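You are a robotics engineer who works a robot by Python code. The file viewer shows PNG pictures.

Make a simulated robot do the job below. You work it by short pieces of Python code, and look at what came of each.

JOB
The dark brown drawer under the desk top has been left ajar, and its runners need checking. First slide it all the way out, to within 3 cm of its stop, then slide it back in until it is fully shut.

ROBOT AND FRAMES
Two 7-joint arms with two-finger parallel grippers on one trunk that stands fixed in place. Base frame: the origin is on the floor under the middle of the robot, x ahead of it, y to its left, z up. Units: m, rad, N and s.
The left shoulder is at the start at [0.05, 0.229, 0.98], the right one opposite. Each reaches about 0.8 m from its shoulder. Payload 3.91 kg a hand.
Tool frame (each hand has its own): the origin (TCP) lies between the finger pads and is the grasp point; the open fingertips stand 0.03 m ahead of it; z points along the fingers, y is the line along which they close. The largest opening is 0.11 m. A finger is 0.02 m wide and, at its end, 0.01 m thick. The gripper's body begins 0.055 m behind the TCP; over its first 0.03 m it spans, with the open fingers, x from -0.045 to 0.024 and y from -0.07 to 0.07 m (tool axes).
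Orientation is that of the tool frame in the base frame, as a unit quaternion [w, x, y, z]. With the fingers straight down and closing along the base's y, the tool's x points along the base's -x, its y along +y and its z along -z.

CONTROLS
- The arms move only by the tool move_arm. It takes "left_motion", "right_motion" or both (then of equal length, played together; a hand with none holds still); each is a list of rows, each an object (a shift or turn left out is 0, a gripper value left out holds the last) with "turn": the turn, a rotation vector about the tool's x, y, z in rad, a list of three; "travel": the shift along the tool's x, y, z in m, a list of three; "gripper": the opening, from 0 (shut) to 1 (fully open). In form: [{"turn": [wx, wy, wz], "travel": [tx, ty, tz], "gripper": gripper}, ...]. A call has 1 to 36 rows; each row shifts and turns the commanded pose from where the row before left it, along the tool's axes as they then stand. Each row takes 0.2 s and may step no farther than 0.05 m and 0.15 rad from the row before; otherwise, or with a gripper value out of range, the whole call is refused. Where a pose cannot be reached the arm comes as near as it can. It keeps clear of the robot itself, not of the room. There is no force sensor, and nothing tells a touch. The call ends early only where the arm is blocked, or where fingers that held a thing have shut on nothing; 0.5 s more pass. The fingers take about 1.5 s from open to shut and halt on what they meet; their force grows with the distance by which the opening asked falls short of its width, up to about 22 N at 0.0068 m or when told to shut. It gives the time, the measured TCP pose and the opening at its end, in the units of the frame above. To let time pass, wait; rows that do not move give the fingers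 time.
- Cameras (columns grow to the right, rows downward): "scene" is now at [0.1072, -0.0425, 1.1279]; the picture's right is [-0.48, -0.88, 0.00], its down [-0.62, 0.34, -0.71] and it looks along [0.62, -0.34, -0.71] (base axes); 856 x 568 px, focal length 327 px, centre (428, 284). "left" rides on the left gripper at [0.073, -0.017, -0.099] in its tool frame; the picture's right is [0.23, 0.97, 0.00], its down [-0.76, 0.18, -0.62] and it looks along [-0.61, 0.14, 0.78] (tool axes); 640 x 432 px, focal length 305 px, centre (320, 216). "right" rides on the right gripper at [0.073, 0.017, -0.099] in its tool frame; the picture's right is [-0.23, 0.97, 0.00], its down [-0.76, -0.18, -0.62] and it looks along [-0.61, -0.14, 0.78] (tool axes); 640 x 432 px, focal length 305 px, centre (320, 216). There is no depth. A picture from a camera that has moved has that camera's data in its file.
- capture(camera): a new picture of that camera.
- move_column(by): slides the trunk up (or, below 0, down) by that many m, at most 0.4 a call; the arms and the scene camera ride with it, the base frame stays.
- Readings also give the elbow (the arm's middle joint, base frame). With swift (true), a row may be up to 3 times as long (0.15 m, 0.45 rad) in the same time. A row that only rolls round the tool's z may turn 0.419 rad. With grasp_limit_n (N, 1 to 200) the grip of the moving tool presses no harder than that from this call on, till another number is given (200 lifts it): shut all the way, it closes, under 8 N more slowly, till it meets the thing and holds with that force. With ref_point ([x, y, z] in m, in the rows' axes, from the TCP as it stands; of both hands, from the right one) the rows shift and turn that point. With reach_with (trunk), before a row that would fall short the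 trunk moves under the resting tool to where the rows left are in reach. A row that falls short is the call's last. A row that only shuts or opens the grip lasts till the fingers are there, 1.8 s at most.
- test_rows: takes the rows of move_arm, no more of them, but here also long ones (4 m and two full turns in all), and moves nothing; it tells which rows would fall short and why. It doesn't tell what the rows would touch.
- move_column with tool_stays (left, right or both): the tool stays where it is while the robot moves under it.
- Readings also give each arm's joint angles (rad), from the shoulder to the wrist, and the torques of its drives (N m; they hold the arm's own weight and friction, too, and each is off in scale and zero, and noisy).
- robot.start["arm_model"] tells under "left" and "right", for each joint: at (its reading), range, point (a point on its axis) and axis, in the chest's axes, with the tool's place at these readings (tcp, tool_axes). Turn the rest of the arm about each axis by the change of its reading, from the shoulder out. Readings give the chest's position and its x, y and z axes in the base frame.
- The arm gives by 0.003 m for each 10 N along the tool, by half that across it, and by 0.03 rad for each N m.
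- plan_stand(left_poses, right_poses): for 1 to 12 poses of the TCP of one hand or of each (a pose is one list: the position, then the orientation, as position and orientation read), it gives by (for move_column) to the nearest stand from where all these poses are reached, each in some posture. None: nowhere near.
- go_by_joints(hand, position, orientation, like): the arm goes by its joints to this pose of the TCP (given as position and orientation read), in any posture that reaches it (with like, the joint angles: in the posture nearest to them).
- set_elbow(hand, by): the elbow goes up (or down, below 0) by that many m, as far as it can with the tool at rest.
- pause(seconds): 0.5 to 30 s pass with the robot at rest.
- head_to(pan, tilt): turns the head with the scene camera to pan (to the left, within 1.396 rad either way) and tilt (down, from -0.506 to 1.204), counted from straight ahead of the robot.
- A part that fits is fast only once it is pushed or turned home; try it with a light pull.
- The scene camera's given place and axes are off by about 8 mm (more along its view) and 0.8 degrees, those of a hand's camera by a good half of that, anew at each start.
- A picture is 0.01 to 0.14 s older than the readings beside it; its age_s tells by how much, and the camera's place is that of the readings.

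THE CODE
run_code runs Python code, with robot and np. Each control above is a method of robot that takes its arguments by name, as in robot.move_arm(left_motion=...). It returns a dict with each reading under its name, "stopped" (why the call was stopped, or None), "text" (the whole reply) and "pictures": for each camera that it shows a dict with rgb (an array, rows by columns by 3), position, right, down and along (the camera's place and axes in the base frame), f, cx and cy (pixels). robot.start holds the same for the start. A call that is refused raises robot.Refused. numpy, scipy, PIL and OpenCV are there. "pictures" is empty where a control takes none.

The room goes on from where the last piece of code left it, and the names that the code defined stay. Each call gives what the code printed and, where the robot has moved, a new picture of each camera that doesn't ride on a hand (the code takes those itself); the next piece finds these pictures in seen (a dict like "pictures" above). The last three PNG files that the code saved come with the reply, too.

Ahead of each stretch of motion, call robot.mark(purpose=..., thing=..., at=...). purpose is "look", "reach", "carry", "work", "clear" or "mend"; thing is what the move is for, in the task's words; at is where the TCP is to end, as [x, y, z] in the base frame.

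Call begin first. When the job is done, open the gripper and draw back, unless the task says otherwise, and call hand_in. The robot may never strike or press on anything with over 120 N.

Request:
begin()

```text
The code runs in /workdir/runs/start0.
time_s: 0.0
left_position: [0.3462, -0.0617, 0.8626]
left_orientation: [0.001, 0.0, 1.0, 0.0]
left_gripper_width: 0.1099
left_joint angles: [1.375, 0.003, -1.154, 1.749, 1.436, -2.011, 1.676]
left_joint torques: [12.14, -0.19, 5.3, 1.52, -0.12, 0.04, 0.09]
left_elbow: [0.3553, 0.2134, 0.9282]
right_position: [0.3099, -0.4538, 0.8844]
right_orientation: [-0.001, 0.0, 1.0, 0.0]
right_gripper_width: 0.1101
right_joint angles: [-0.368, 1.424, 0.794, 2.028, 1.634, -2.011, 0.389]
right_joint torques: [4.4, 10.44, 5.07, -0.73, 0.04, 0.04, 0.04]
right_elbow: [0.0541, -0.5392, 0.9455]
trunk travel left (down, up): [-0.2, 0.303]
chest position: [0.0008, 0.0009, 0.98]
chest axes: [[1.0, 0.0002, 0.0], [-0.0002, 1.0, 0.0], [0.0, 0.0, 1.0]]
head pan, tilt: [-0.501, 0.785]
at 0 s; pictures: scene
```

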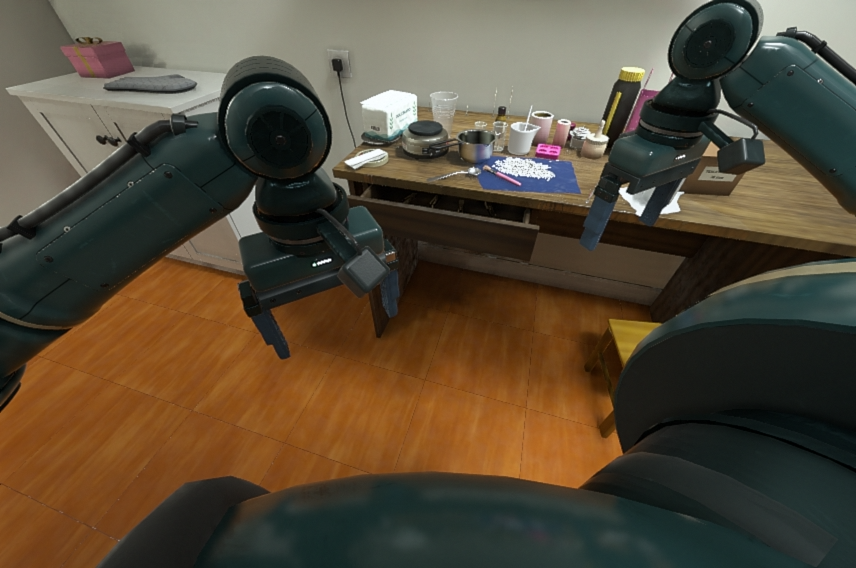

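```python
from PIL import Image
import cv2
print(robot.start.keys())
print(robot.start['arm_model'])
P={}
for c in ['scene','left','right']:
    r=robot.capture(camera=c)
    p=r['pictures'][c]; P[c]=p
    print(c,{k:v for k,v in p.items() if k!='rgb'})
Image.fromarray(P['scene']['rgb']).crop((320,130,620,330)).resize((1500,1000),Image.BICUBIC).save('s.png')
Image.fromarray(P['left']['rgb']).resize((1280,864),Image.BICUBIC).save('l.png')
Image.fromarray(P['right']['rgb']).resize((1280,864),Image.BICUBIC).save('r.png')
```

```text
dict_keys(['stopped', 'text', 'time_s', 'left_position', 'left_orientation', 'left_gripper_width', 'left_joint angles', 'left_joint torques', 'left_elbow', 'right_position', 'right_orientation', 'right_gripper_width', 'right_joint angles', 'right_joint torques', 'right_elbow', 'trunk travel left (down, up)', 'chest position', 'chest axes', 'head pan, tilt', 'pictures', 'arm_model'])
{'left': {'at': [1.37532, 0.00297, -1.15349, 1.74969, 1.4371, -2.0101, 1.67552], 'range': [[-1.15192, 2.96706], [-0.40143, 2.56563], [-2.56563, 2.56563], [0.03491, 2.51327], [-2.86234, 2.86234], [-2.00713, 2.00713], [-3.00197, 3.00197]], 'point': [[0.05, 0.1646, 0.0], [0.05, 0.229, 0.0], [0.1412, 0.2293, -0.0181], [0.3557, 0.2116, -0.0523], [0.3663, 0.122, -0.0139], [0.347, -0.0616, 0.0729], [0.347, -0.0616, 0.0179]], 'axis': [[0.0, -1.0, 0.0], [0.1943, 0.0, 0.9809], [-0.9809, -0.0029, 0.1943], [-0.1764, -0.4052, -0.897], [0.0944, 0.9002, -0.4252], [-0.9945, 0.1043, 0.0], [0.0, 0.0, 1.0]], 'slides': [False, False, False, False, False, False, False], 'tcp': [0.347, -0.0616, -0.1171], 'tool_axes': [[-1.0, -0.0002, 0.0], [-0.0002, 1.0, 0.0], [0.0, 0.0, -1.0]]}, 'right': {'at': [-0.36792, 1.42367, 0.79482, 2.02877, 1.63433, -2.0101, 0.38868], 'range': [[-1.15192, 2.96706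], [-0.40143, 2.56563], [-2.56563, 2.56563], [0.03491, 2.51327], [-2.86234, 2.86234], [-2.00713, 2.00713], [-3.00197, 3.00197]], 'point': [[0.05, -0.1646, 0.0], [0.05, -0.229, 0.0], [0.0451, -0.321, -0.0127], [0.0518, -0.5377, -0.0343], [0.1393, -0.5234, 0.0077], [0.3101, -0.4533, 0.0945], [0.3101, -0.4533, 0.0395]], 'axis': [[0.0, -1.0, 0.0], [-0.933, 0.0, 0.3598], [-0.0527, -0.9892, -0.1368], [-0.4167, -0.1027, 0.9032], [0.8373, 0.3436, 0.4253], [0.3797, -0.9251, -0.0002], [0.0, 0.0002, -1.0]], 'slides': [False, False, False, False, False, False, False], 'tcp': [0.3101, -0.4533, -0.0955], 'tool_axes': [[-1.0, -0.0008, 0.0], [-0.0008, 1.0, 0.0002], [0.0, 0.0002, -1.0]]}}
scene {'position': array([ 0.1072, -0.0425,  1.1279]), 'right': array([-0.4799, -0.8773,  0.    ]), 'down': array([-0.6201,  0.3392, -0.7074]), 'along': array([ 0.6207, -0.3395, -0.7068]), 'f': 327.0, 'cx': 428.0, 'cy': 284.0, 'age_s': 0.135}
left {'position': array([ 0.2724, -0.0788,  0.9622]), 'right': array([-0.2286,  0.9736, -0.0011]), 'down': array([0.7617, 0.1796, 0.6225]), 'along': array([ 0.6062,  0.1415, -0.7826]), 'f': 305.2, 'cx': 320.0, 'cy': 216.0, 'age_s': 0.103}
right {'position': array([ 0.2366, -0.4367,  0.9832]), 'right': array([2.271e-01, 9.739e-01, 9.000e-04]), 'down': array([ 0.761 , -0.178 ,  0.6239]), 'along': array([ 0.6077, -0.1409, -0.7816]), 'f': 305.2, 'cx': 320.0, 'cy': 216.0, 'age_s': 0.108}
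at 0 s; pictures: s.png, l.png, r.png
```

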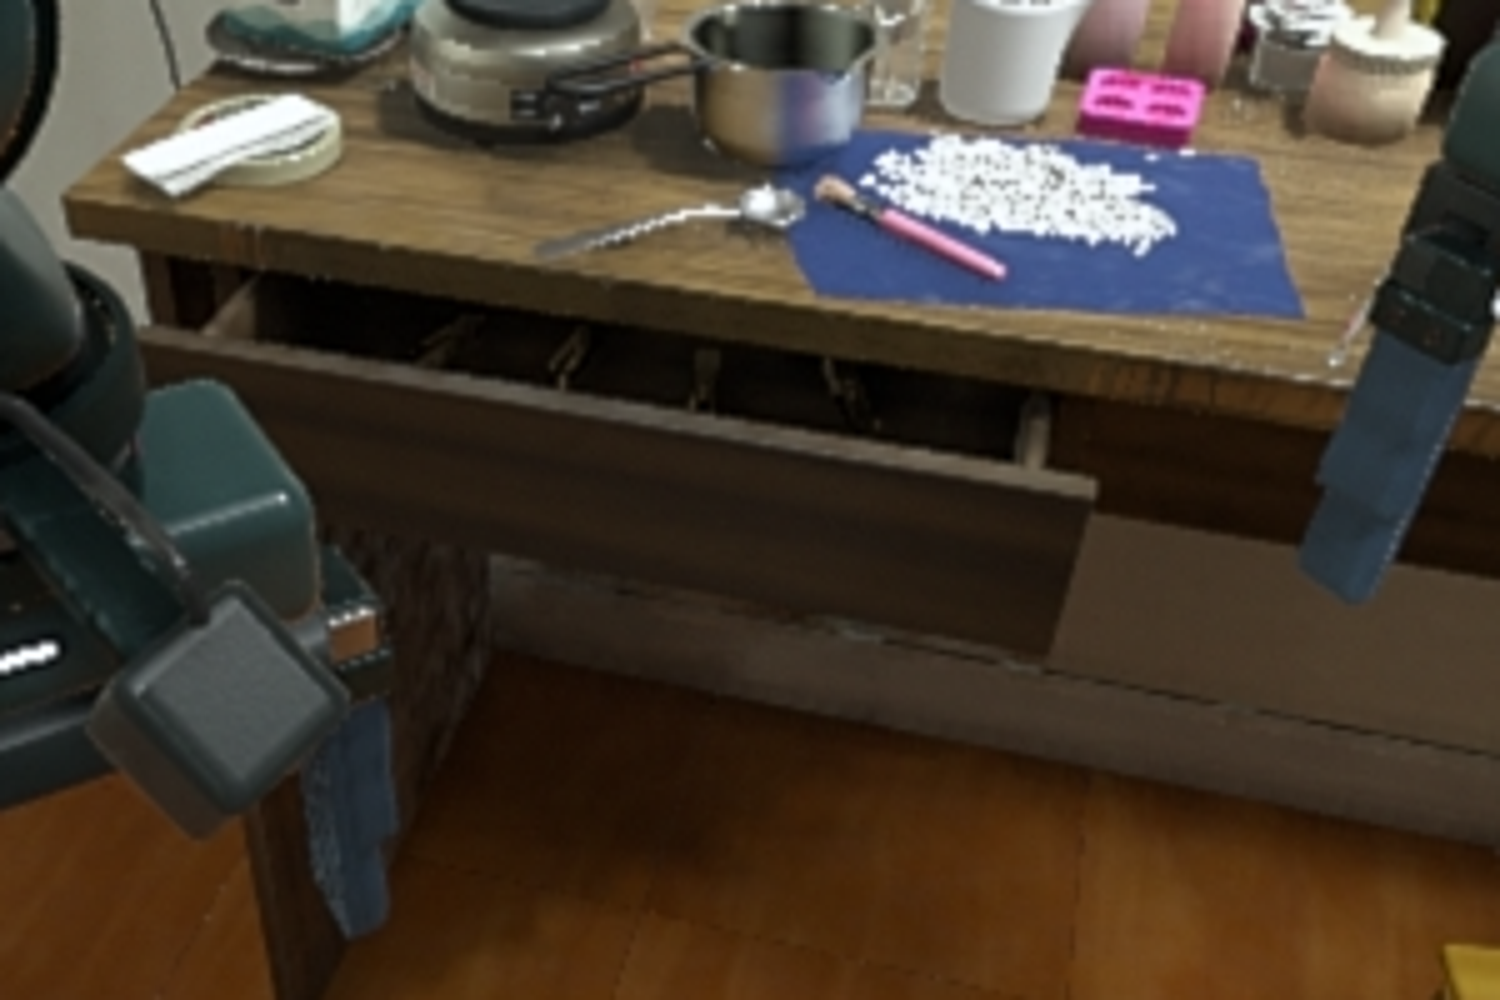

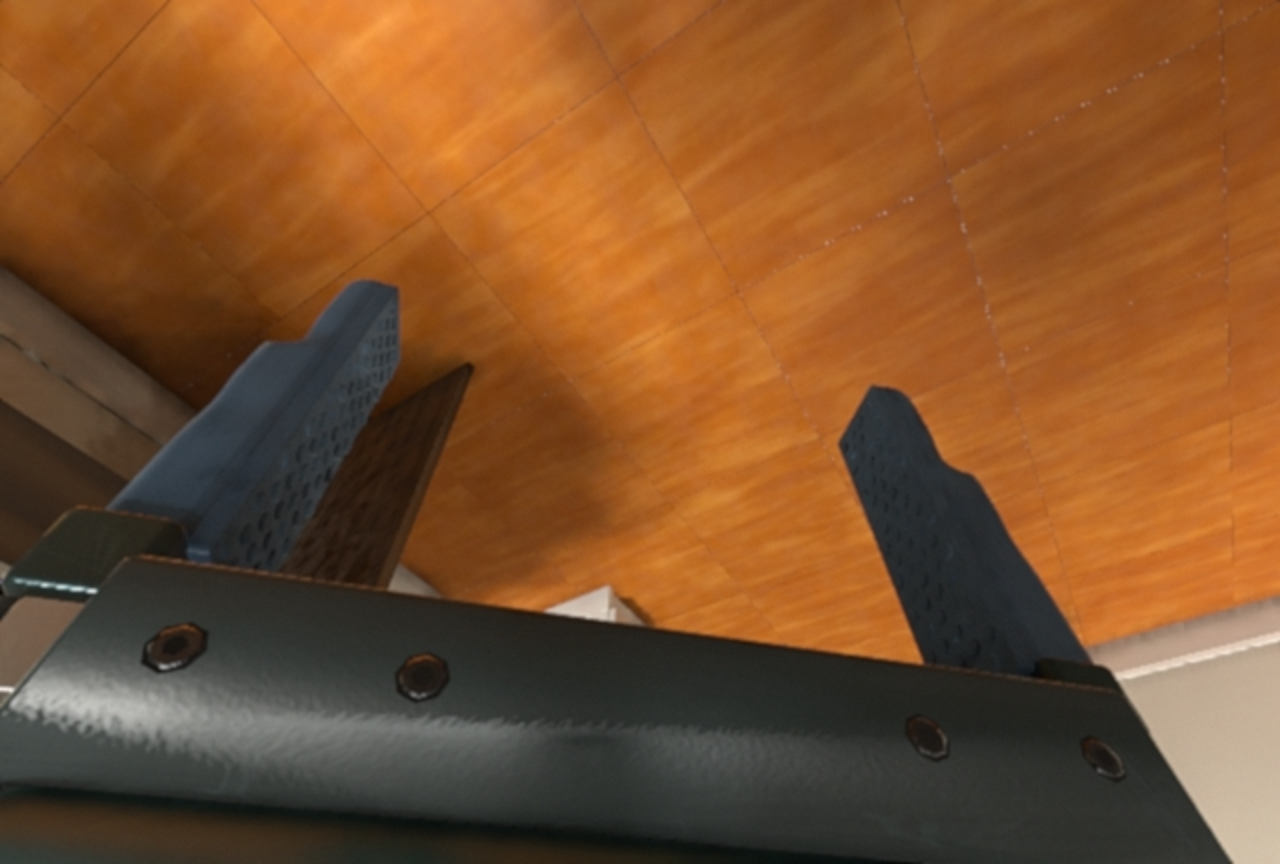

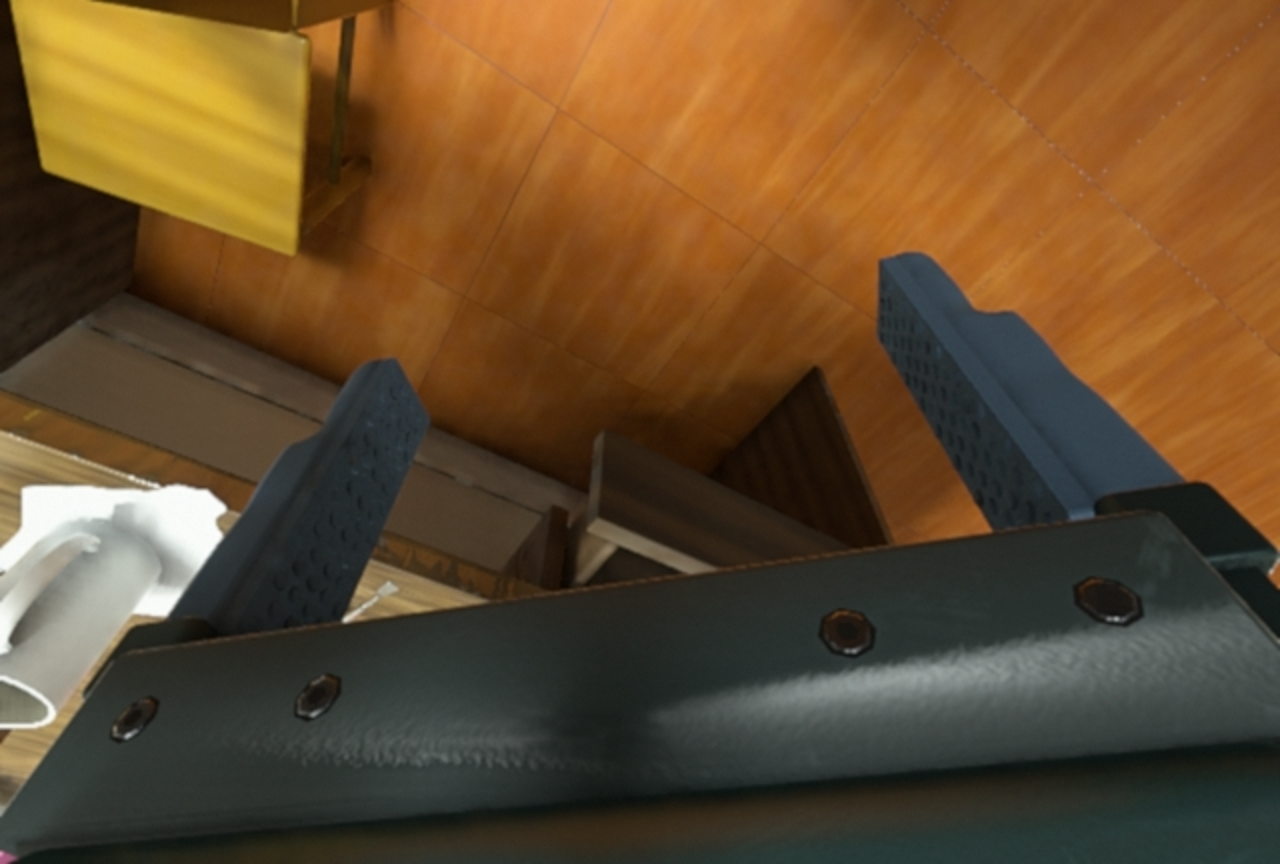

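```python
from PIL import ImageDraw
def crop(p,box,s,name,gain=1.0,gamma=1.0,step=10):
    a=p['rgb'].astype(float)/255
    a=np.clip((a**gamma)*gain,0,1)
    im=Image.fromarray((a*255).astype(np.uint8)).crop(box)
    im=im.resize((im.width*s,im.height*s),Image.BICUBIC)
    d=ImageDraw.Draw(im)
    for x in range((box[0]//step+1)*step,box[2],step):
        X=(x-box[0])*s; d.line([(X,0),(X,8)],fill=(0,255,0)); d.text((X+2,8),str(x),fill=(0,255,0))
    for y in range((box[1]//step+1)*step,box[3],step):
        Y=(y-box[1])*s; d.line([(0,Y),(8,Y)],fill=(0,255,0)); d.text((10,Y-4),str(y),fill=(0,255,0))
    im.save(name)
def avg(c,n=6):
    ps=[robot.capture(camera=c)['pictures'][c] for i in range(n)]
    p=dict(ps[0]); p['rgb']=np.mean([q['rgb'].astype(float) for q in ps],axis=0); return p
A={c:avg(c) for c in ['scene','left','right']}
crop(A['scene'],(470,180,590,280),10,'s.png',gamma=0.6)
crop(A['scene'],(320,150,440,250),10,'s2.png',gamma=0.6)
crop(A['right'],(230,190,380,310),8,'r.png',gamma=0.6)
```

```text
at 0 s; pictures: s.png, s2.png, r.png
```

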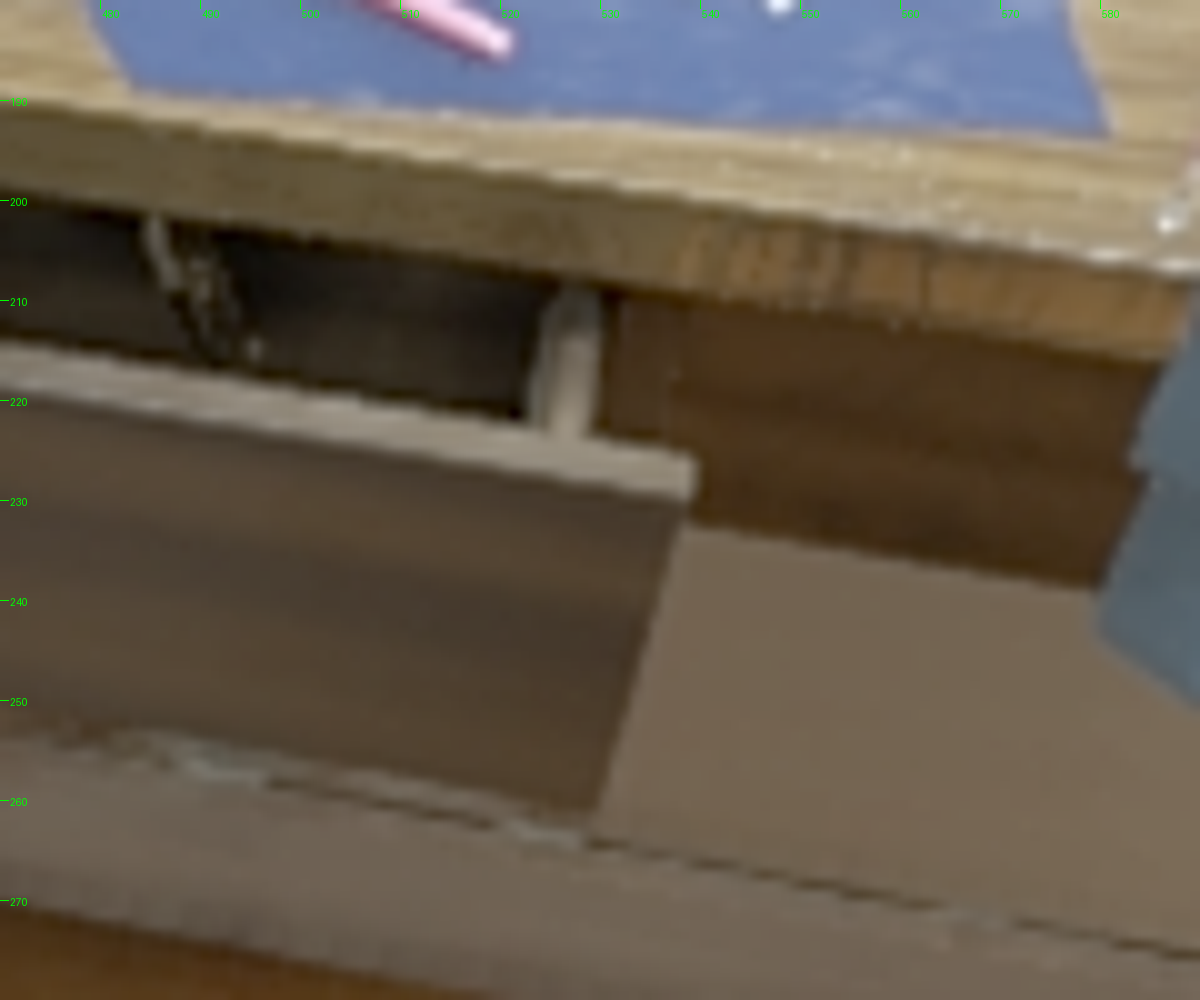

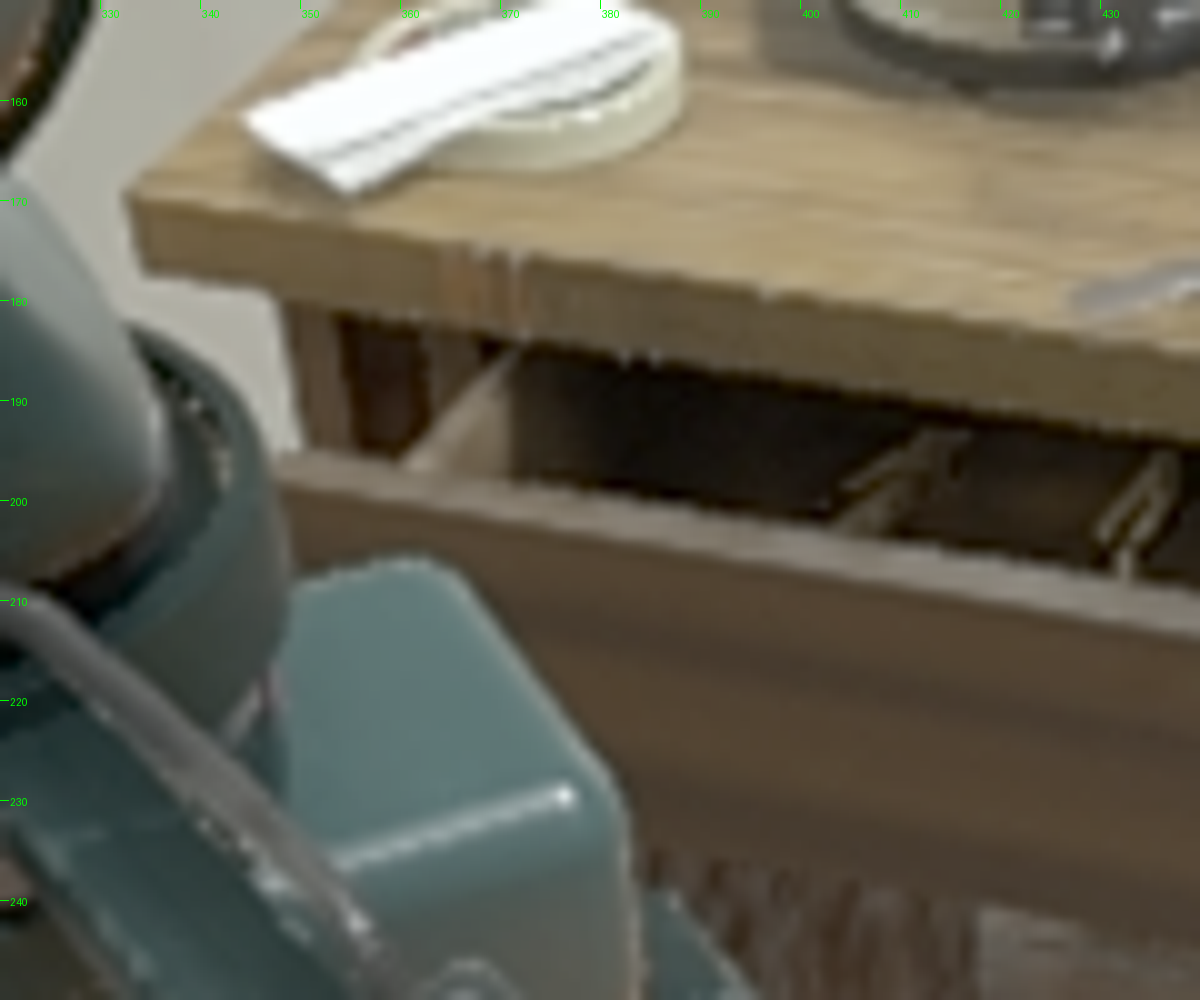

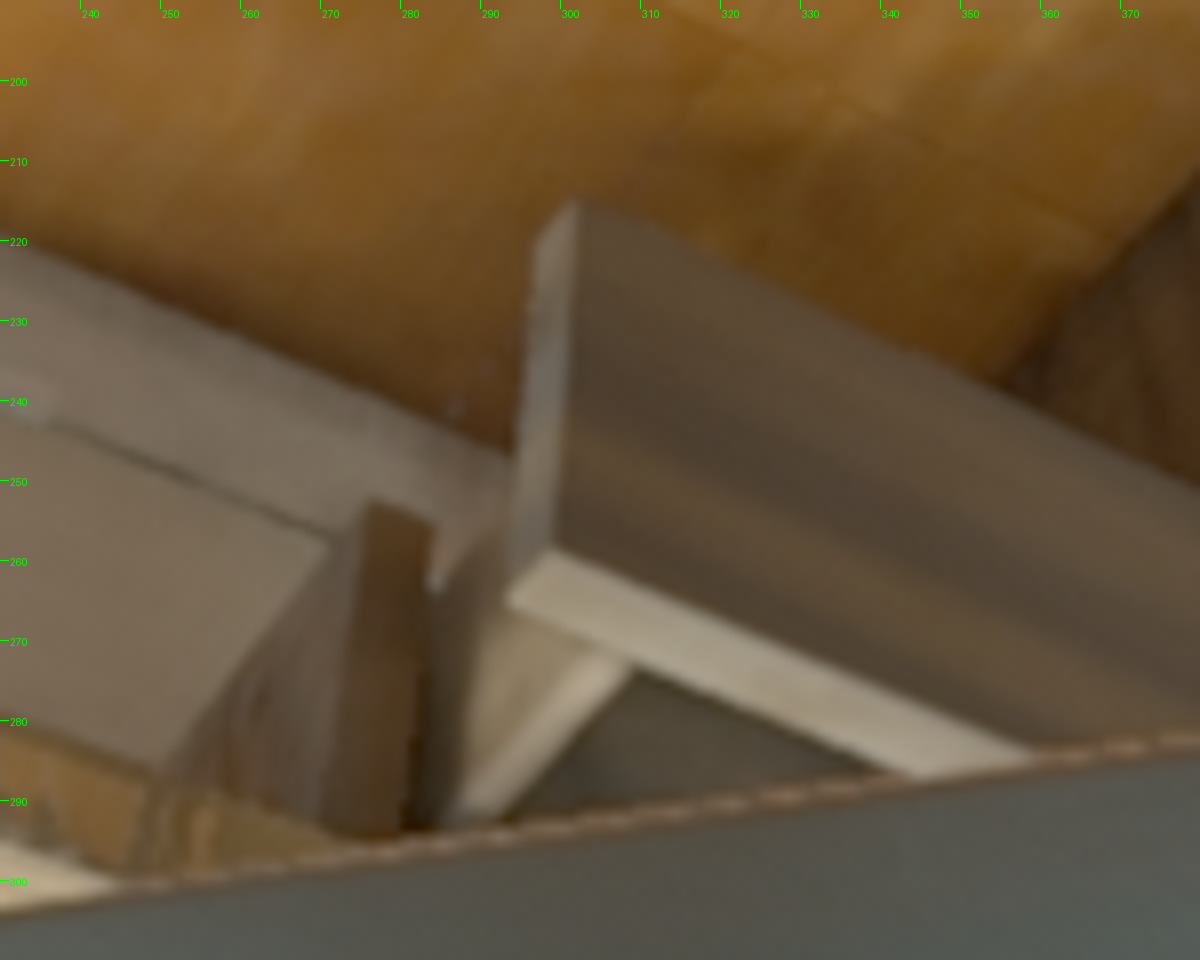

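```python
np.set_printoptions(precision=4,suppress=True)
def ray(p,u,v):
    d=p['along']+p['right']*(u-p['cx'])/p['f']+p['down']*(v-p['cy'])/p['f']
    return np.array(p['position']),d/np.linalg.norm(d)
def tri(*rs):
    M=np.zeros((3,3));b=np.zeros(3)
    for o,d in rs:
        Q=np.eye(3)-np.outer(d,d);M+=Q;b+=Q@o
    x=np.linalg.solve(M,b)
    return x,[float(np.linalg.norm(np.cross(x-o,d))) for o,d in rs]
def onz(p,u,v,z):
    o,d=ray(p,u,v);return o+d*(z-o[2])/d[2]
def proj(p,x):
    d=np.array(x)-p['position'];z=d@p['along']
    return np.array([p['cx']+p['f']*(d@p['right'])/z,p['cy']+p['f']*(d@p['down'])/z])
S=A['scene'];R_=A['right'];L_=A['left']
for n,a,b in [('top front',(539.2,230),(299,258.5)),('top back',(539.6,225.6),(293.3,265)),('bot front',(529.5,261.5),(302.3,215)),('side/panel inner',(523.5,223),(309.5,273.3)),('leg foot',(379,338),(408,183.5))]:
    print(n,tri(ray(S,*a),ray(R_,*b)))
print('foot',onz(S,379,338,0),onz(R_,408,183.5,0),onz(L_,235,182,0))
```

```text
top front (array([ 0.4974, -0.5241,  0.7202]), [0.0024058779749561877, 0.0024058779749562523])
top back (array([ 0.5072, -0.5341,  0.7212]), [0.0016290497591200713, 0.0016290497591197836])
bot front (array([ 0.5005, -0.5252,  0.6293]), [0.002789133434057497, 0.0027891334340573904])
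side/panel inner (array([ 0.5413, -0.522 ,  0.71  ]), [0.0004546605806030694, 0.00045466058060305236])
leg foot (array([ 0.9233, -0.2519, -0.0054]), [0.0031751301642444466, 0.0031751301642445923])
foot [ 0.9155 -0.2507  0.    ] [ 0.9233 -0.2525  0.    ] [ 0.9334 -0.2479  0.    ]
at 0 s; pictures: none, as the robot has not moved
```

```python
zt=0.7205
for n,uv in [('front R',(539.2,230)),('front',(470,219)),('front',(440,213.6)),('front',(350,199.3)),('back R',(539.6,225.6)),('back',(470,214)),('back',(440,209)),('back L',(350.5,195))]:
    print(n,onz(S,*uv,zt))
for n,uv in [('front R',(299,258.5)),('front',(359,284.2)),('back',(293.3,265)),('back',(344,287))]:
    print('r',n,onz(R_,*uv,zt))
for z in [0.725,0.75,0.76]:
  print(z)
  for uv in [(332.5,169.5),(440,185.5),(470,190),(589,207.5)]:
    print('desk top',onz(S,*uv,z))
  print(onz(R_,0,216,z),onz(R_,244,300,z))
for uv in [(334.5,177.3),(440,194.3),(470,199),(585,216)]:
    print('desk under',onz(S,*uv,0.725))
crop(A['right'],(0,170,260,330),5,'r.png',gamma=0.7)
crop(A['scene'],(540,150,856,330),4,'s.png',gamma=0.7,step=20)
```

```text
front R [ 0.4938 -0.5216  0.7205]
front [ 0.5982 -0.4164  0.7205]
front [ 0.6484 -0.3692  0.7205]
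front [ 0.8042 -0.2122  0.7205]
back R [ 0.5056 -0.5334  0.7205]
back [ 0.6147 -0.4275  0.7205]
back [ 0.6648 -0.3788  0.7205]
back L [ 0.8227 -0.2199  0.7205]
r front R [ 0.5005 -0.5247  0.7205]
r front [ 0.5667 -0.4597  0.7205]
r back [ 0.5103 -0.5349  0.7205]
r back [ 0.5679 -0.4803  0.7205]
0.725
desk top [ 0.9655 -0.2198  0.725 ]
desk top [ 0.7518 -0.4292  0.725 ]
desk top [ 0.6973 -0.4824  0.725 ]
desk top [ 0.5013 -0.6758  0.725 ]
[ 0.3585 -0.8201  0.725 ] [ 0.5585 -0.6197  0.725 ]
0.75
desk top [ 0.9122 -0.2088  0.75  ]
desk top [ 0.7118 -0.4052  0.75  ]
desk top [ 0.6606 -0.4551  0.75  ]
desk top [ 0.4768 -0.6365  0.75  ]
[ 0.3467 -0.783   0.75  ] [ 0.5273 -0.602   0.75  ]
0.76
desk top [ 0.8909 -0.2044  0.76  ]
desk top [ 0.6958 -0.3956  0.76  ]
desk top [ 0.646  -0.4442  0.76  ]
desk top [ 0.4671 -0.6207  0.76  ]
[ 0.342  -0.7681  0.76  ] [ 0.5149 -0.5949  0.76  ]
desk under [ 0.92   -0.2112  0.725 ]
desk under [ 0.7147 -0.4077  0.725 ]
desk under [ 0.6621 -0.4588  0.725 ]
desk under [ 0.481  -0.6409  0.725 ]
at 0 s; pictures: r.png, s.png
```

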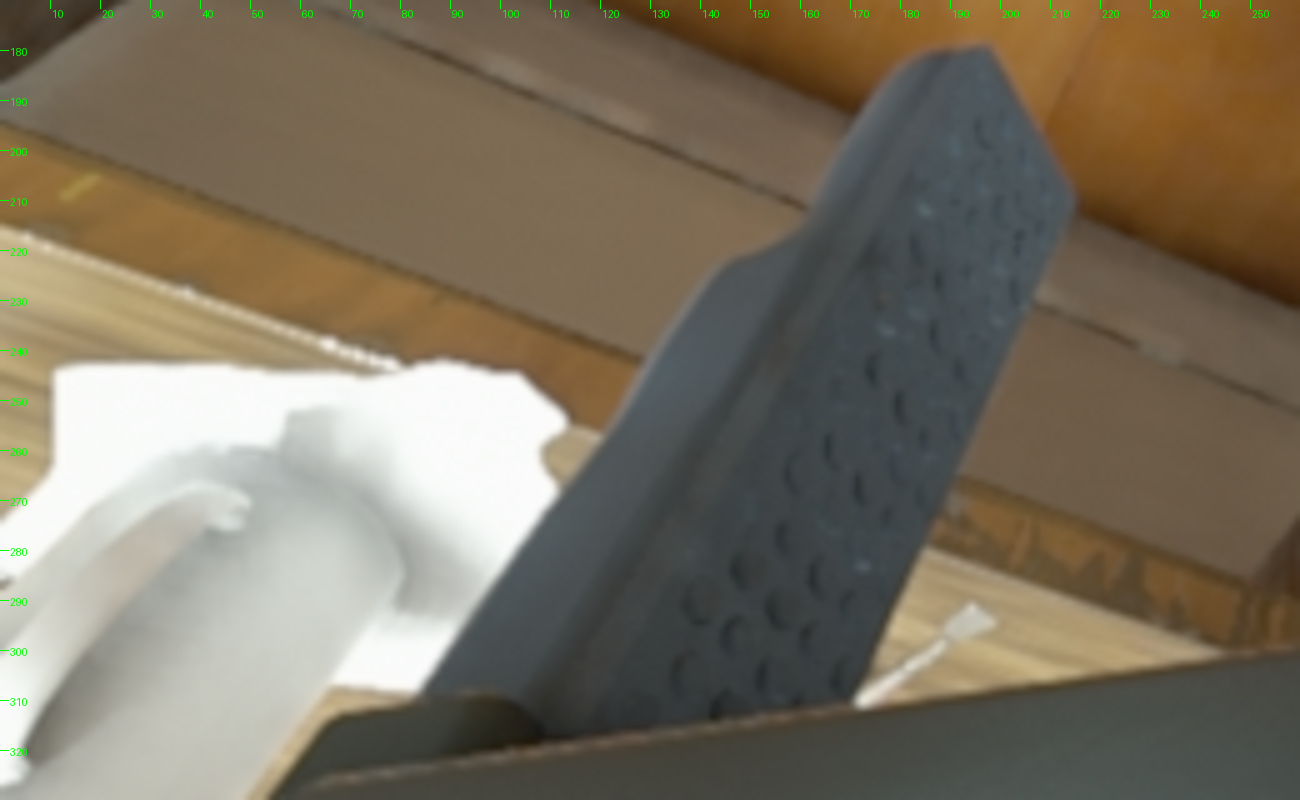

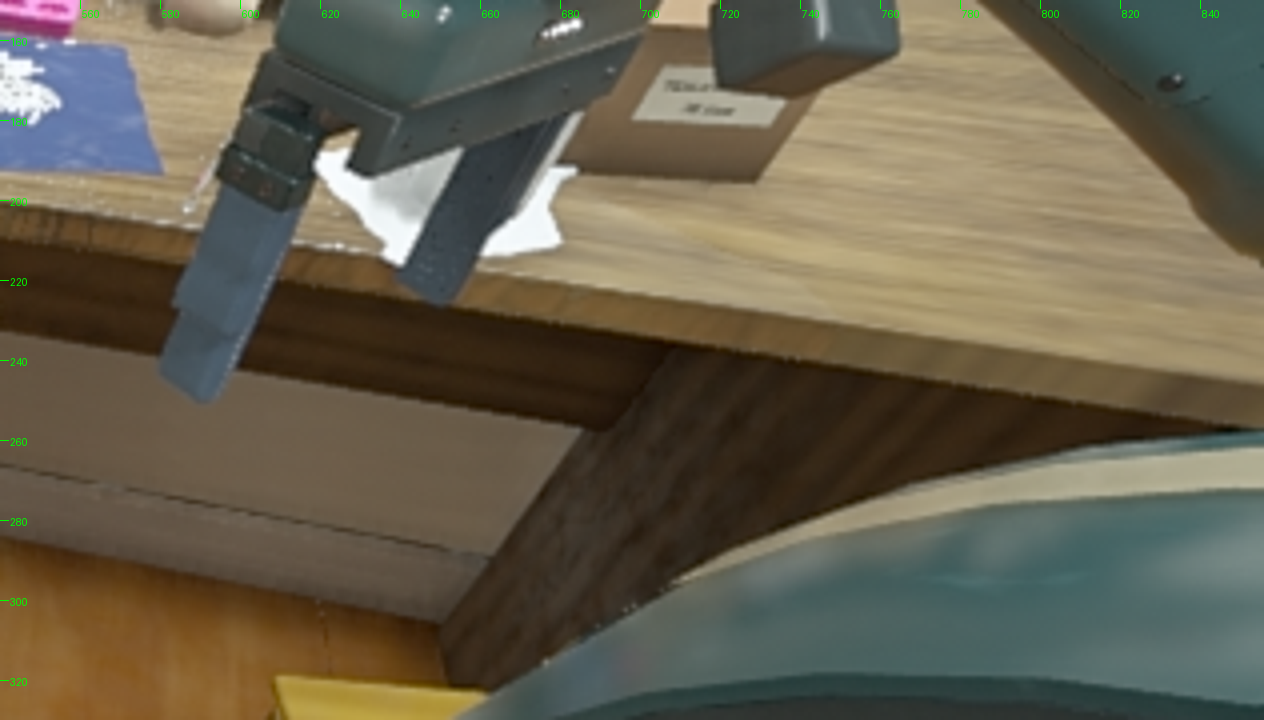

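```python
from scipy.spatial.transform import Rotation as Rot, Slerp
ang=np.radians(44.6)
t=np.array([np.cos(ang),np.sin(ang),0]);n=np.array([np.sin(ang),-np.cos(ang),0]);ez=np.array([0,0,1.])
B=np.array([t,n,ez])
def D(x): return B@np.array(x)
def W(a,b,c): return a*t+b*n+c*ez
print('back edge',D(onz(S,480,112.5,0.75)),D(onz(S,590,123,0.75)))
print('wall base',D(onz(S,470,271,0)),D(onz(S,648,305,0)),D(onz(R_,230,219,0)),D(onz(R_,65,146,0)))
for z in [0.62,0.63,0.64]: print('carcass',D(onz(R_,276,252,z)),D(onz(R_,284.5,255.5,z)))
print('panel',D(onz(R_,299,258.5,zt)),D(onz(R_,293.3,265,zt)),D(onz(R_,302.3,215,0.63)),D(onz(S,539.2,230,zt)),D(onz(S,350.5,195,zt)))
print('desk',D(onz(R_,0,216,.75)),D(onz(R_,244,300,.75)),D(onz(S,332.5,169.5,.75)),D(onz(S,589,207.5,.75)),D(onz(S,856,246,.75)))
print('spoon',D(onz(S,428,180,.755)),'pot handle',D(onz(S,430,149,.80)))
print('left hand',D(robot.start['left_position']),'right',D(robot.start['right_position']))
def Rq(q): return Rot.from_quat([q[1],q[2],q[3],q[0]])
def qR(R): q=R.as_quat(); return [q[3],q[0],q[1],q[2]]
Rg=Rot.from_matrix(np.array([-t,-n,-ez]).T)
print(Rg.as_matrix(),np.linalg.det(np.array([-t,-n,-ez])))
print(robot.plan_stand(right_poses=[list(W(0.19,b,c))+qR(Rg) for b,c in [(0.73,0.80),(0.73,0.72),(0.6,0.72),(0.45,0.72),(0.38,0.72)]])['text'])
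crop(A['scene'],(330,70,650,210),4,'s.png',gamma=0.9,step=20)
```

```text
back edge [0.2242 1.3191 0.75  ] [-0.1335  1.3213  0.75  ]
wall base [0.1938 1.3377 0.    ] [-0.634   1.3465  0.    ] [-0.026   1.3529  0.    ] [-0.6357  1.3499  0.    ]
carcass [-0.0043  0.8269  0.62  ] [0.0118 0.8267 0.62  ]
carcass [-0.008   0.8172  0.63  ] [0.0076 0.817  0.63  ]
carcass [-0.0117  0.8076  0.64  ] [0.0035 0.8074 0.64  ]
panel [-0.012   0.725   0.7205] [-0.0122  0.7391  0.7205] [-0.0105  0.7276  0.63  ] [-0.0146  0.7182  0.7205] [0.4314 0.7342 0.7205]
desk [-0.3029  0.801   0.75  ] [-0.0472  0.7989  0.75  ] [0.5029 0.7892 0.75  ] [-0.1074  0.788   0.75  ] [-0.5745  0.7909  0.75  ]
spoon [0.2541 0.7965 0.755 ] pot handle [0.2692 0.8635 0.8   ]
left hand [0.2032 0.287  0.8626] right [-0.098   0.5407  0.8844]
[[-0.712  -0.7022  0.    ]
 [-0.7022  0.712   0.    ]
 [ 0.     -0.     -1.    ]] 1.0
by: None
at 0 s; pictures: scene, s.png
```

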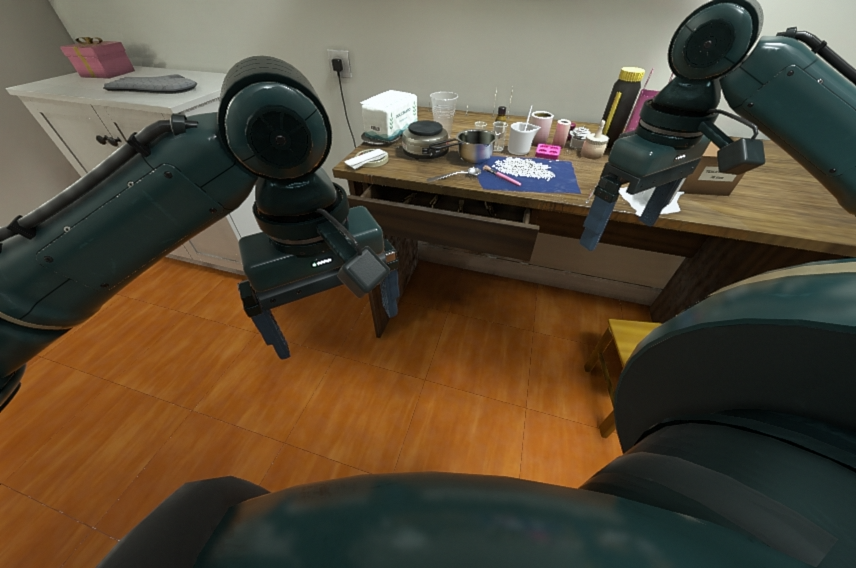

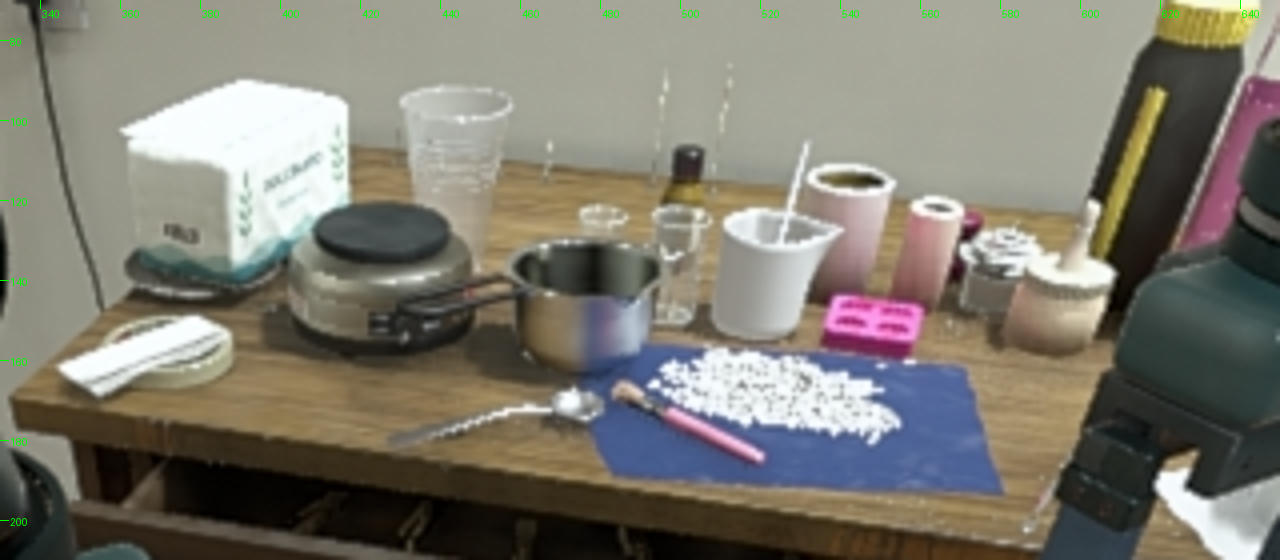

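```python
from scipy.optimize import least_squares
AM=robot.start['arm_model']
def fk(side,q,chest=np.array([0.0008,0.0009,0.98])):
    m=AM[side];Rm=np.eye(3);p=np.zeros(3);pts=[]
    for i in range(7):
        a=np.array(m['axis'][i]);a/=np.linalg.norm(a);c=np.array(m['point'][i])
        pts.append(Rm@c+p+chest)
        Ri=Rot.from_rotvec(a*(q[i]-m['at'][i])).as_matrix()
        p=p+Rm@(c-Ri@c);Rm=Rm@Ri
    return Rm@np.array(m['tcp'])+p+chest,Rm@np.array(m['tool_axes']).T,np.array(pts)
def ik(side,pos,R,q0,chest=np.array([0.0008,0.0009,0.98])):
    rg=np.array(AM[side]['range']);q0=np.clip(q0,rg[:,0]+1e-3,rg[:,1]-1e-3)
    def f(q):
        p,Rm,_=fk(side,q,chest)
        return np.r_[p-pos,0.3*Rot.from_matrix(Rm@R.as_matrix().T).as_rotvec(),0.002*(q-q0)]
    s=least_squares(f,q0,bounds=(rg[:,0],rg[:,1]))
    return s.x,np.linalg.norm(s.fun[:6])
qr=np.array(robot.start['right_joint angles'])
for a in [0.2,0.15,0.10]:
  for lean in [0,20]:
    q=qr
    Rr=Rot.from_rotvec(n*np.radians(lean))*Rg
    print(a,lean,D(Rr.as_matrix()[:,2]))
    for b,c in [(0.73,0.79),(0.73,0.72),(0.6,0.72),(0.5,0.72),(0.42,0.72),(0.38,0.72)]:
        q,e=ik('right',W(a,b,c),Rr,q)
        print('  ',b,c,round(e,4),q.round(2),fk('right',q)[2][3].round(2), robot.plan_stand(right_poses=[list(W(a,b,c))+qR(Rr)])['text'])
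```

```text
0.2 0 [ 0.  0. -1.]
   0.73 0.79 0.0563 [-1.15  2.57  0.6   0.95  2.31 -1.16 -0.7 ] [ 0.3  -0.39  1.07] by: None
   0.73 0.72 0.0781 [-1.15  2.57  0.45  1.09  2.38 -0.94 -0.69] [ 0.3  -0.39  1.07] by: None
   0.6 0.72 0.0218 [-1.15  2.57  0.6   1.36  2.15 -0.96 -0.35] [ 0.3  -0.39  1.07] by: 0.0
   0.5 0.72 0.0041 [-1.15  2.57  0.72  1.64  1.94 -0.97  0.02] [ 0.3  -0.39  1.07] by: 0.0
   0.42 0.72 0.01 [-1.15  2.57  0.81  1.88  1.79 -0.97  0.33] [ 0.3  -0.38  1.08] by: 0.0
   0.38 0.72 0.0194 [-1.15  2.57  0.85  2.    1.72 -0.98  0.47] [ 0.3  -0.38  1.08] by: 0.0
0.2 20 [ 0.342  -0.     -0.9397]
   0.73 0.79 0.0234 [-1.15  2.57  0.43  0.91  2.78 -0.94 -0.99] [ 0.3  -0.39  1.07] by: None
   0.73 0.72 0.0496 [-1.15  2.57  0.31  1.08  2.86 -0.72 -1.04] [ 0.3  -0.39  1.07] by: None
   0.6 0.72 0.0 [-1.08  2.57  0.37  1.44  2.58 -0.55 -0.69] [ 0.29 -0.39  1.09] by: 0.0
   0.5 0.72 0.0001 [-0.98  2.57  0.41  1.82  2.06 -0.4  -0.06] [ 0.28 -0.39  1.11] by: 0.0
   0.42 0.72 0.0001 [-0.99  2.57  0.54  2.05  1.51 -0.46  0.58] [ 0.28 -0.39  1.11] by: 0.0
   0.38 0.72 0.0 [-1.05  2.57  0.64  2.14  1.31 -0.56  0.81] [ 0.29 -0.39  1.1 ] by: 0.0
0.15 0 [ 0.  0. -1.]
   0.73 0.79 0.0277 [-1.15  2.57  0.49  0.89  2.41 -1.19 -0.81] [ 0.3  -0.39  1.07] by: None
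   0.73 0.72 0.0507 [-1.15  2.57  0.35  1.05  2.49 -0.95 -0.8 ] [ 0.3  -0.39  1.07] by: None
   0.6 0.72 0.0 [-1.09  2.57  0.45  1.41  2.25 -0.9  -0.43] [ 0.29 -0.39  1.09] by: 0.0
   0.5 0.72 0.0 [-0.99  2.57  0.48  1.79  2.03 -0.81 -0.03] [ 0.28 -0.39  1.11] by: 0.0
   0.42 0.72 0.0 [-1.01  2.57  0.6   2.02  1.81 -0.83  0.33] [ 0.28 -0.39  1.11] by: 0.0
   0.38 0.72 0.0 [-1.06  2.57  0.71  2.11  1.7  -0.89  0.52] [ 0.29 -0.39  1.1 ] by: -0.1
0.15 20 [ 0.342  -0.     -0.9397]
   0.73 0.79 0.0013 [-1.15  2.53  0.35  0.87  2.86 -1.   -1.1 ] [ 0.29 -0.4   1.07] by: 0.0
   0.73 0.72 0.0301 [-1.15  2.5   0.29  1.07  2.86 -0.76 -1.1 ] [ 0.29 -0.41  1.06] by: -0.1
   0.6 0.72 0.0 [-0.95  2.57  0.15  1.57  2.85 -0.46 -0.96] [ 0.28 -0.39  1.12] by: 0.0
   0.5 0.72 0.0001 [-0.85  2.57  0.2   1.95  2.22 -0.26 -0.25] [ 0.26 -0.39  1.14] by: 0.0
   0.42 0.72 0.0001 [-0.89  2.48  0.39  2.19  1.37 -0.41  0.64] [ 0.26 -0.41  1.12] by: 0.0
   0.38 0.72 0.0 [-0.95  2.47  0.5   2.29  1.17 -0.53  0.88] [ 0.26 -0.41  1.11] by: 0.0
0.1 0 [ 0.  0. -1.]
   0.73 0.79 0.0028 [-1.15  2.57  0.35  0.83  2.55 -1.21 -0.94] [ 0.3  -0.39  1.07] by: 0.0
   0.73 0.72 0.0269 [-1.15  2.57  0.22  1.02  2.63 -0.96 -0.93] [ 0.3  -0.39  1.07] by: -0.1
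   0.6 0.72 0.0 [-0.95  2.57  0.21  1.54  2.39 -0.77 -0.55] [ 0.28 -0.39  1.12] by: 0.0
   0.5 0.72 0.0 [-0.85  2.57  0.25  1.92  2.09 -0.67 -0.11] [ 0.26 -0.39  1.14] by: 0.0
   0.42 0.72 0.0 [-0.85  2.57  0.38  2.16  1.81 -0.68  0.32] [ 0.26 -0.39  1.14] by: 0.0
   0.38 0.72 0.0 [-0.89  2.57  0.47  2.26  1.68 -0.73  0.53] [ 0.27 -0.39  1.13] by: 0.0
0.1 20 [ 0.342  -0.     -0.9397]
   0.73 0.79 0.0002 [-1.15  2.29  0.65  1.    2.45 -1.04 -0.99] [ 0.25 -0.45  1.05] by: 0.0
   0.73 0.72 0.0135 [-1.15  2.41  0.28  1.06  2.86 -0.8  -1.2 ] [ 0.27 -0.43  1.06] by: -0.1
   0.6 0.72 0.0 [-0.86  2.47  0.05  1.67  2.84 -0.43 -1.04] [ 0.25 -0.42  1.12] by: 0.0
   0.5 0.72 0.0001 [-0.74  2.57 -0.    2.05  2.58 -0.16 -0.66] [ 0.24 -0.4   1.16] by: 0.0
   0.42 0.72 0.0001 [-0.81  2.26  0.31  2.3   1.28 -0.5   0.56] [ 0.21 -0.46  1.11] by: 0.0
   0.38 0.72 0.0 [-0.89  2.25  0.42  2.41  1.09 -0.6   0.8 ] [ 0.22 -0.46  1.09] by: 0.0
at 0 s; pictures: scene
```

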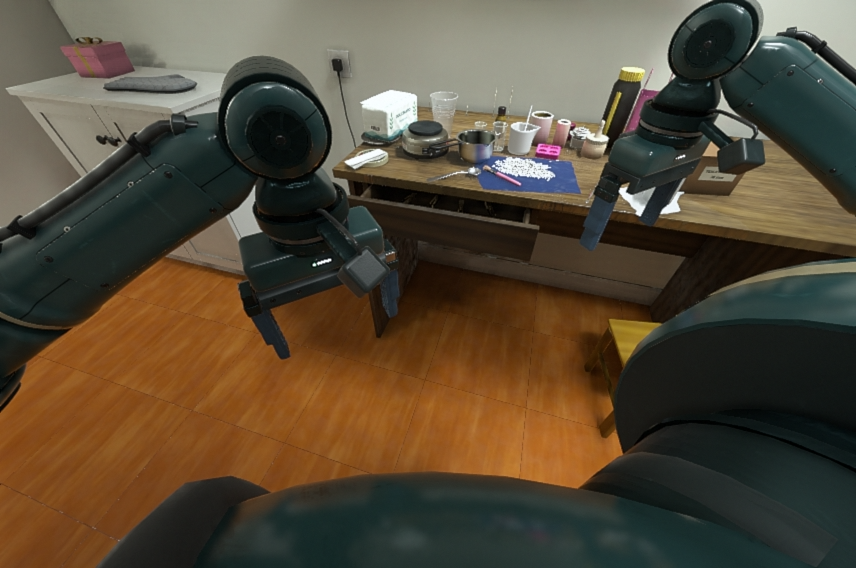

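```python
def rows_from(p0,R0,poses):
    rows=[];p=np.array(p0,float);R=R0
    for it in poses:
        p1,R1=it[0],it[1]
        r={'travel':[float(v) for v in R.inv().apply(np.array(p1)-p)],'turn':[float(v) for v in (R.inv()*R1).as_rotvec()]}
        if len(it)>2 and it[2] is not None: r['gripper']=float(it[2])
        rows.append(r);p=np.array(p1);R=R1
    return rows
def seg(p0,R0,p1,R1,N,g=None,ease=True):
    sl=Slerp([0,1],Rot.concatenate([R0,R1]));out=[]
    for i in range(1,N+1):
        s=i/N
        if ease: s=0.5*s+0.5*(3*s*s-2*s**3)
        out.append((np.array(p0)*(1-s)+np.array(p1)*s,sl(min(s,1)),g))
    return out
p0=np.array(robot.start['right_position']);R0=Rq(robot.start['right_orientation'])
for a,lean in [(0.10,20),(0.12,20),(0.14,20),(0.14,25),(0.08,15)]:
    Rr=Rot.from_rotvec(n*np.radians(lean))*Rg
    ps=seg(p0,R0,W(a,.728,.79),Rr,10,ease=False)+seg(W(a,.728,.79),Rr,W(a,.728,.72),Rr,2,ease=False)+seg(W(a,.728,.72),Rr,W(a,.38,.72),Rr,10,ease=False)+seg(W(a,.38,.72),Rr,W(a,.728,.72),Rr,10,ease=False)
    r=robot.test_rows(right_motion=rows_from(p0,R0,ps))
    print(a,lean,r['text'])
```

```text
0.1 20 right hand would fall short: row 12 (row 12: joint 1, 5 at its end (1 is at the shoulder); short by 0.021 m and 0.0 rad; another posture of the arm reaches the last pose; with reach_with the robot looks for a place from which the rows are in reach)
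0.12 20 right hand would fall short: row 12 (row 12: joint 1, 5 at its end (1 is at the shoulder); short by 0.035 m and 0.0 rad; another posture of the arm reaches the last pose; with reach_with the robot looks for a place from which the rows are in reach)
0.14 20 right hand would fall short: row 11, 12 (row 11: joint 1, 5 at its end (1 is at the shoulder); short by 0.018 m and 0.0 rad; another posture of the arm reaches the last pose; with reach_with the robot looks for a place from which the rows are in reach)
0.14 25 right hand would fall short: row 11, 12 (row 11: joint 1, 5 at its end (1 is at the shoulder); short by 0.018 m and 0.0 rad; another posture of the arm reaches the last pose; with reach_with the robot looks for a place from which the rows are in reach)
0.08 15 right hand would fall short: row 12 (row 12: joint 1, 5 at its end (1 is at the shoulder); short by 0.008 m and 0.0 rad; another posture of the arm reaches the last pose; with reach_with the robot looks for a place from which the rows are in reach)
at 0 s; pictures: scene
```

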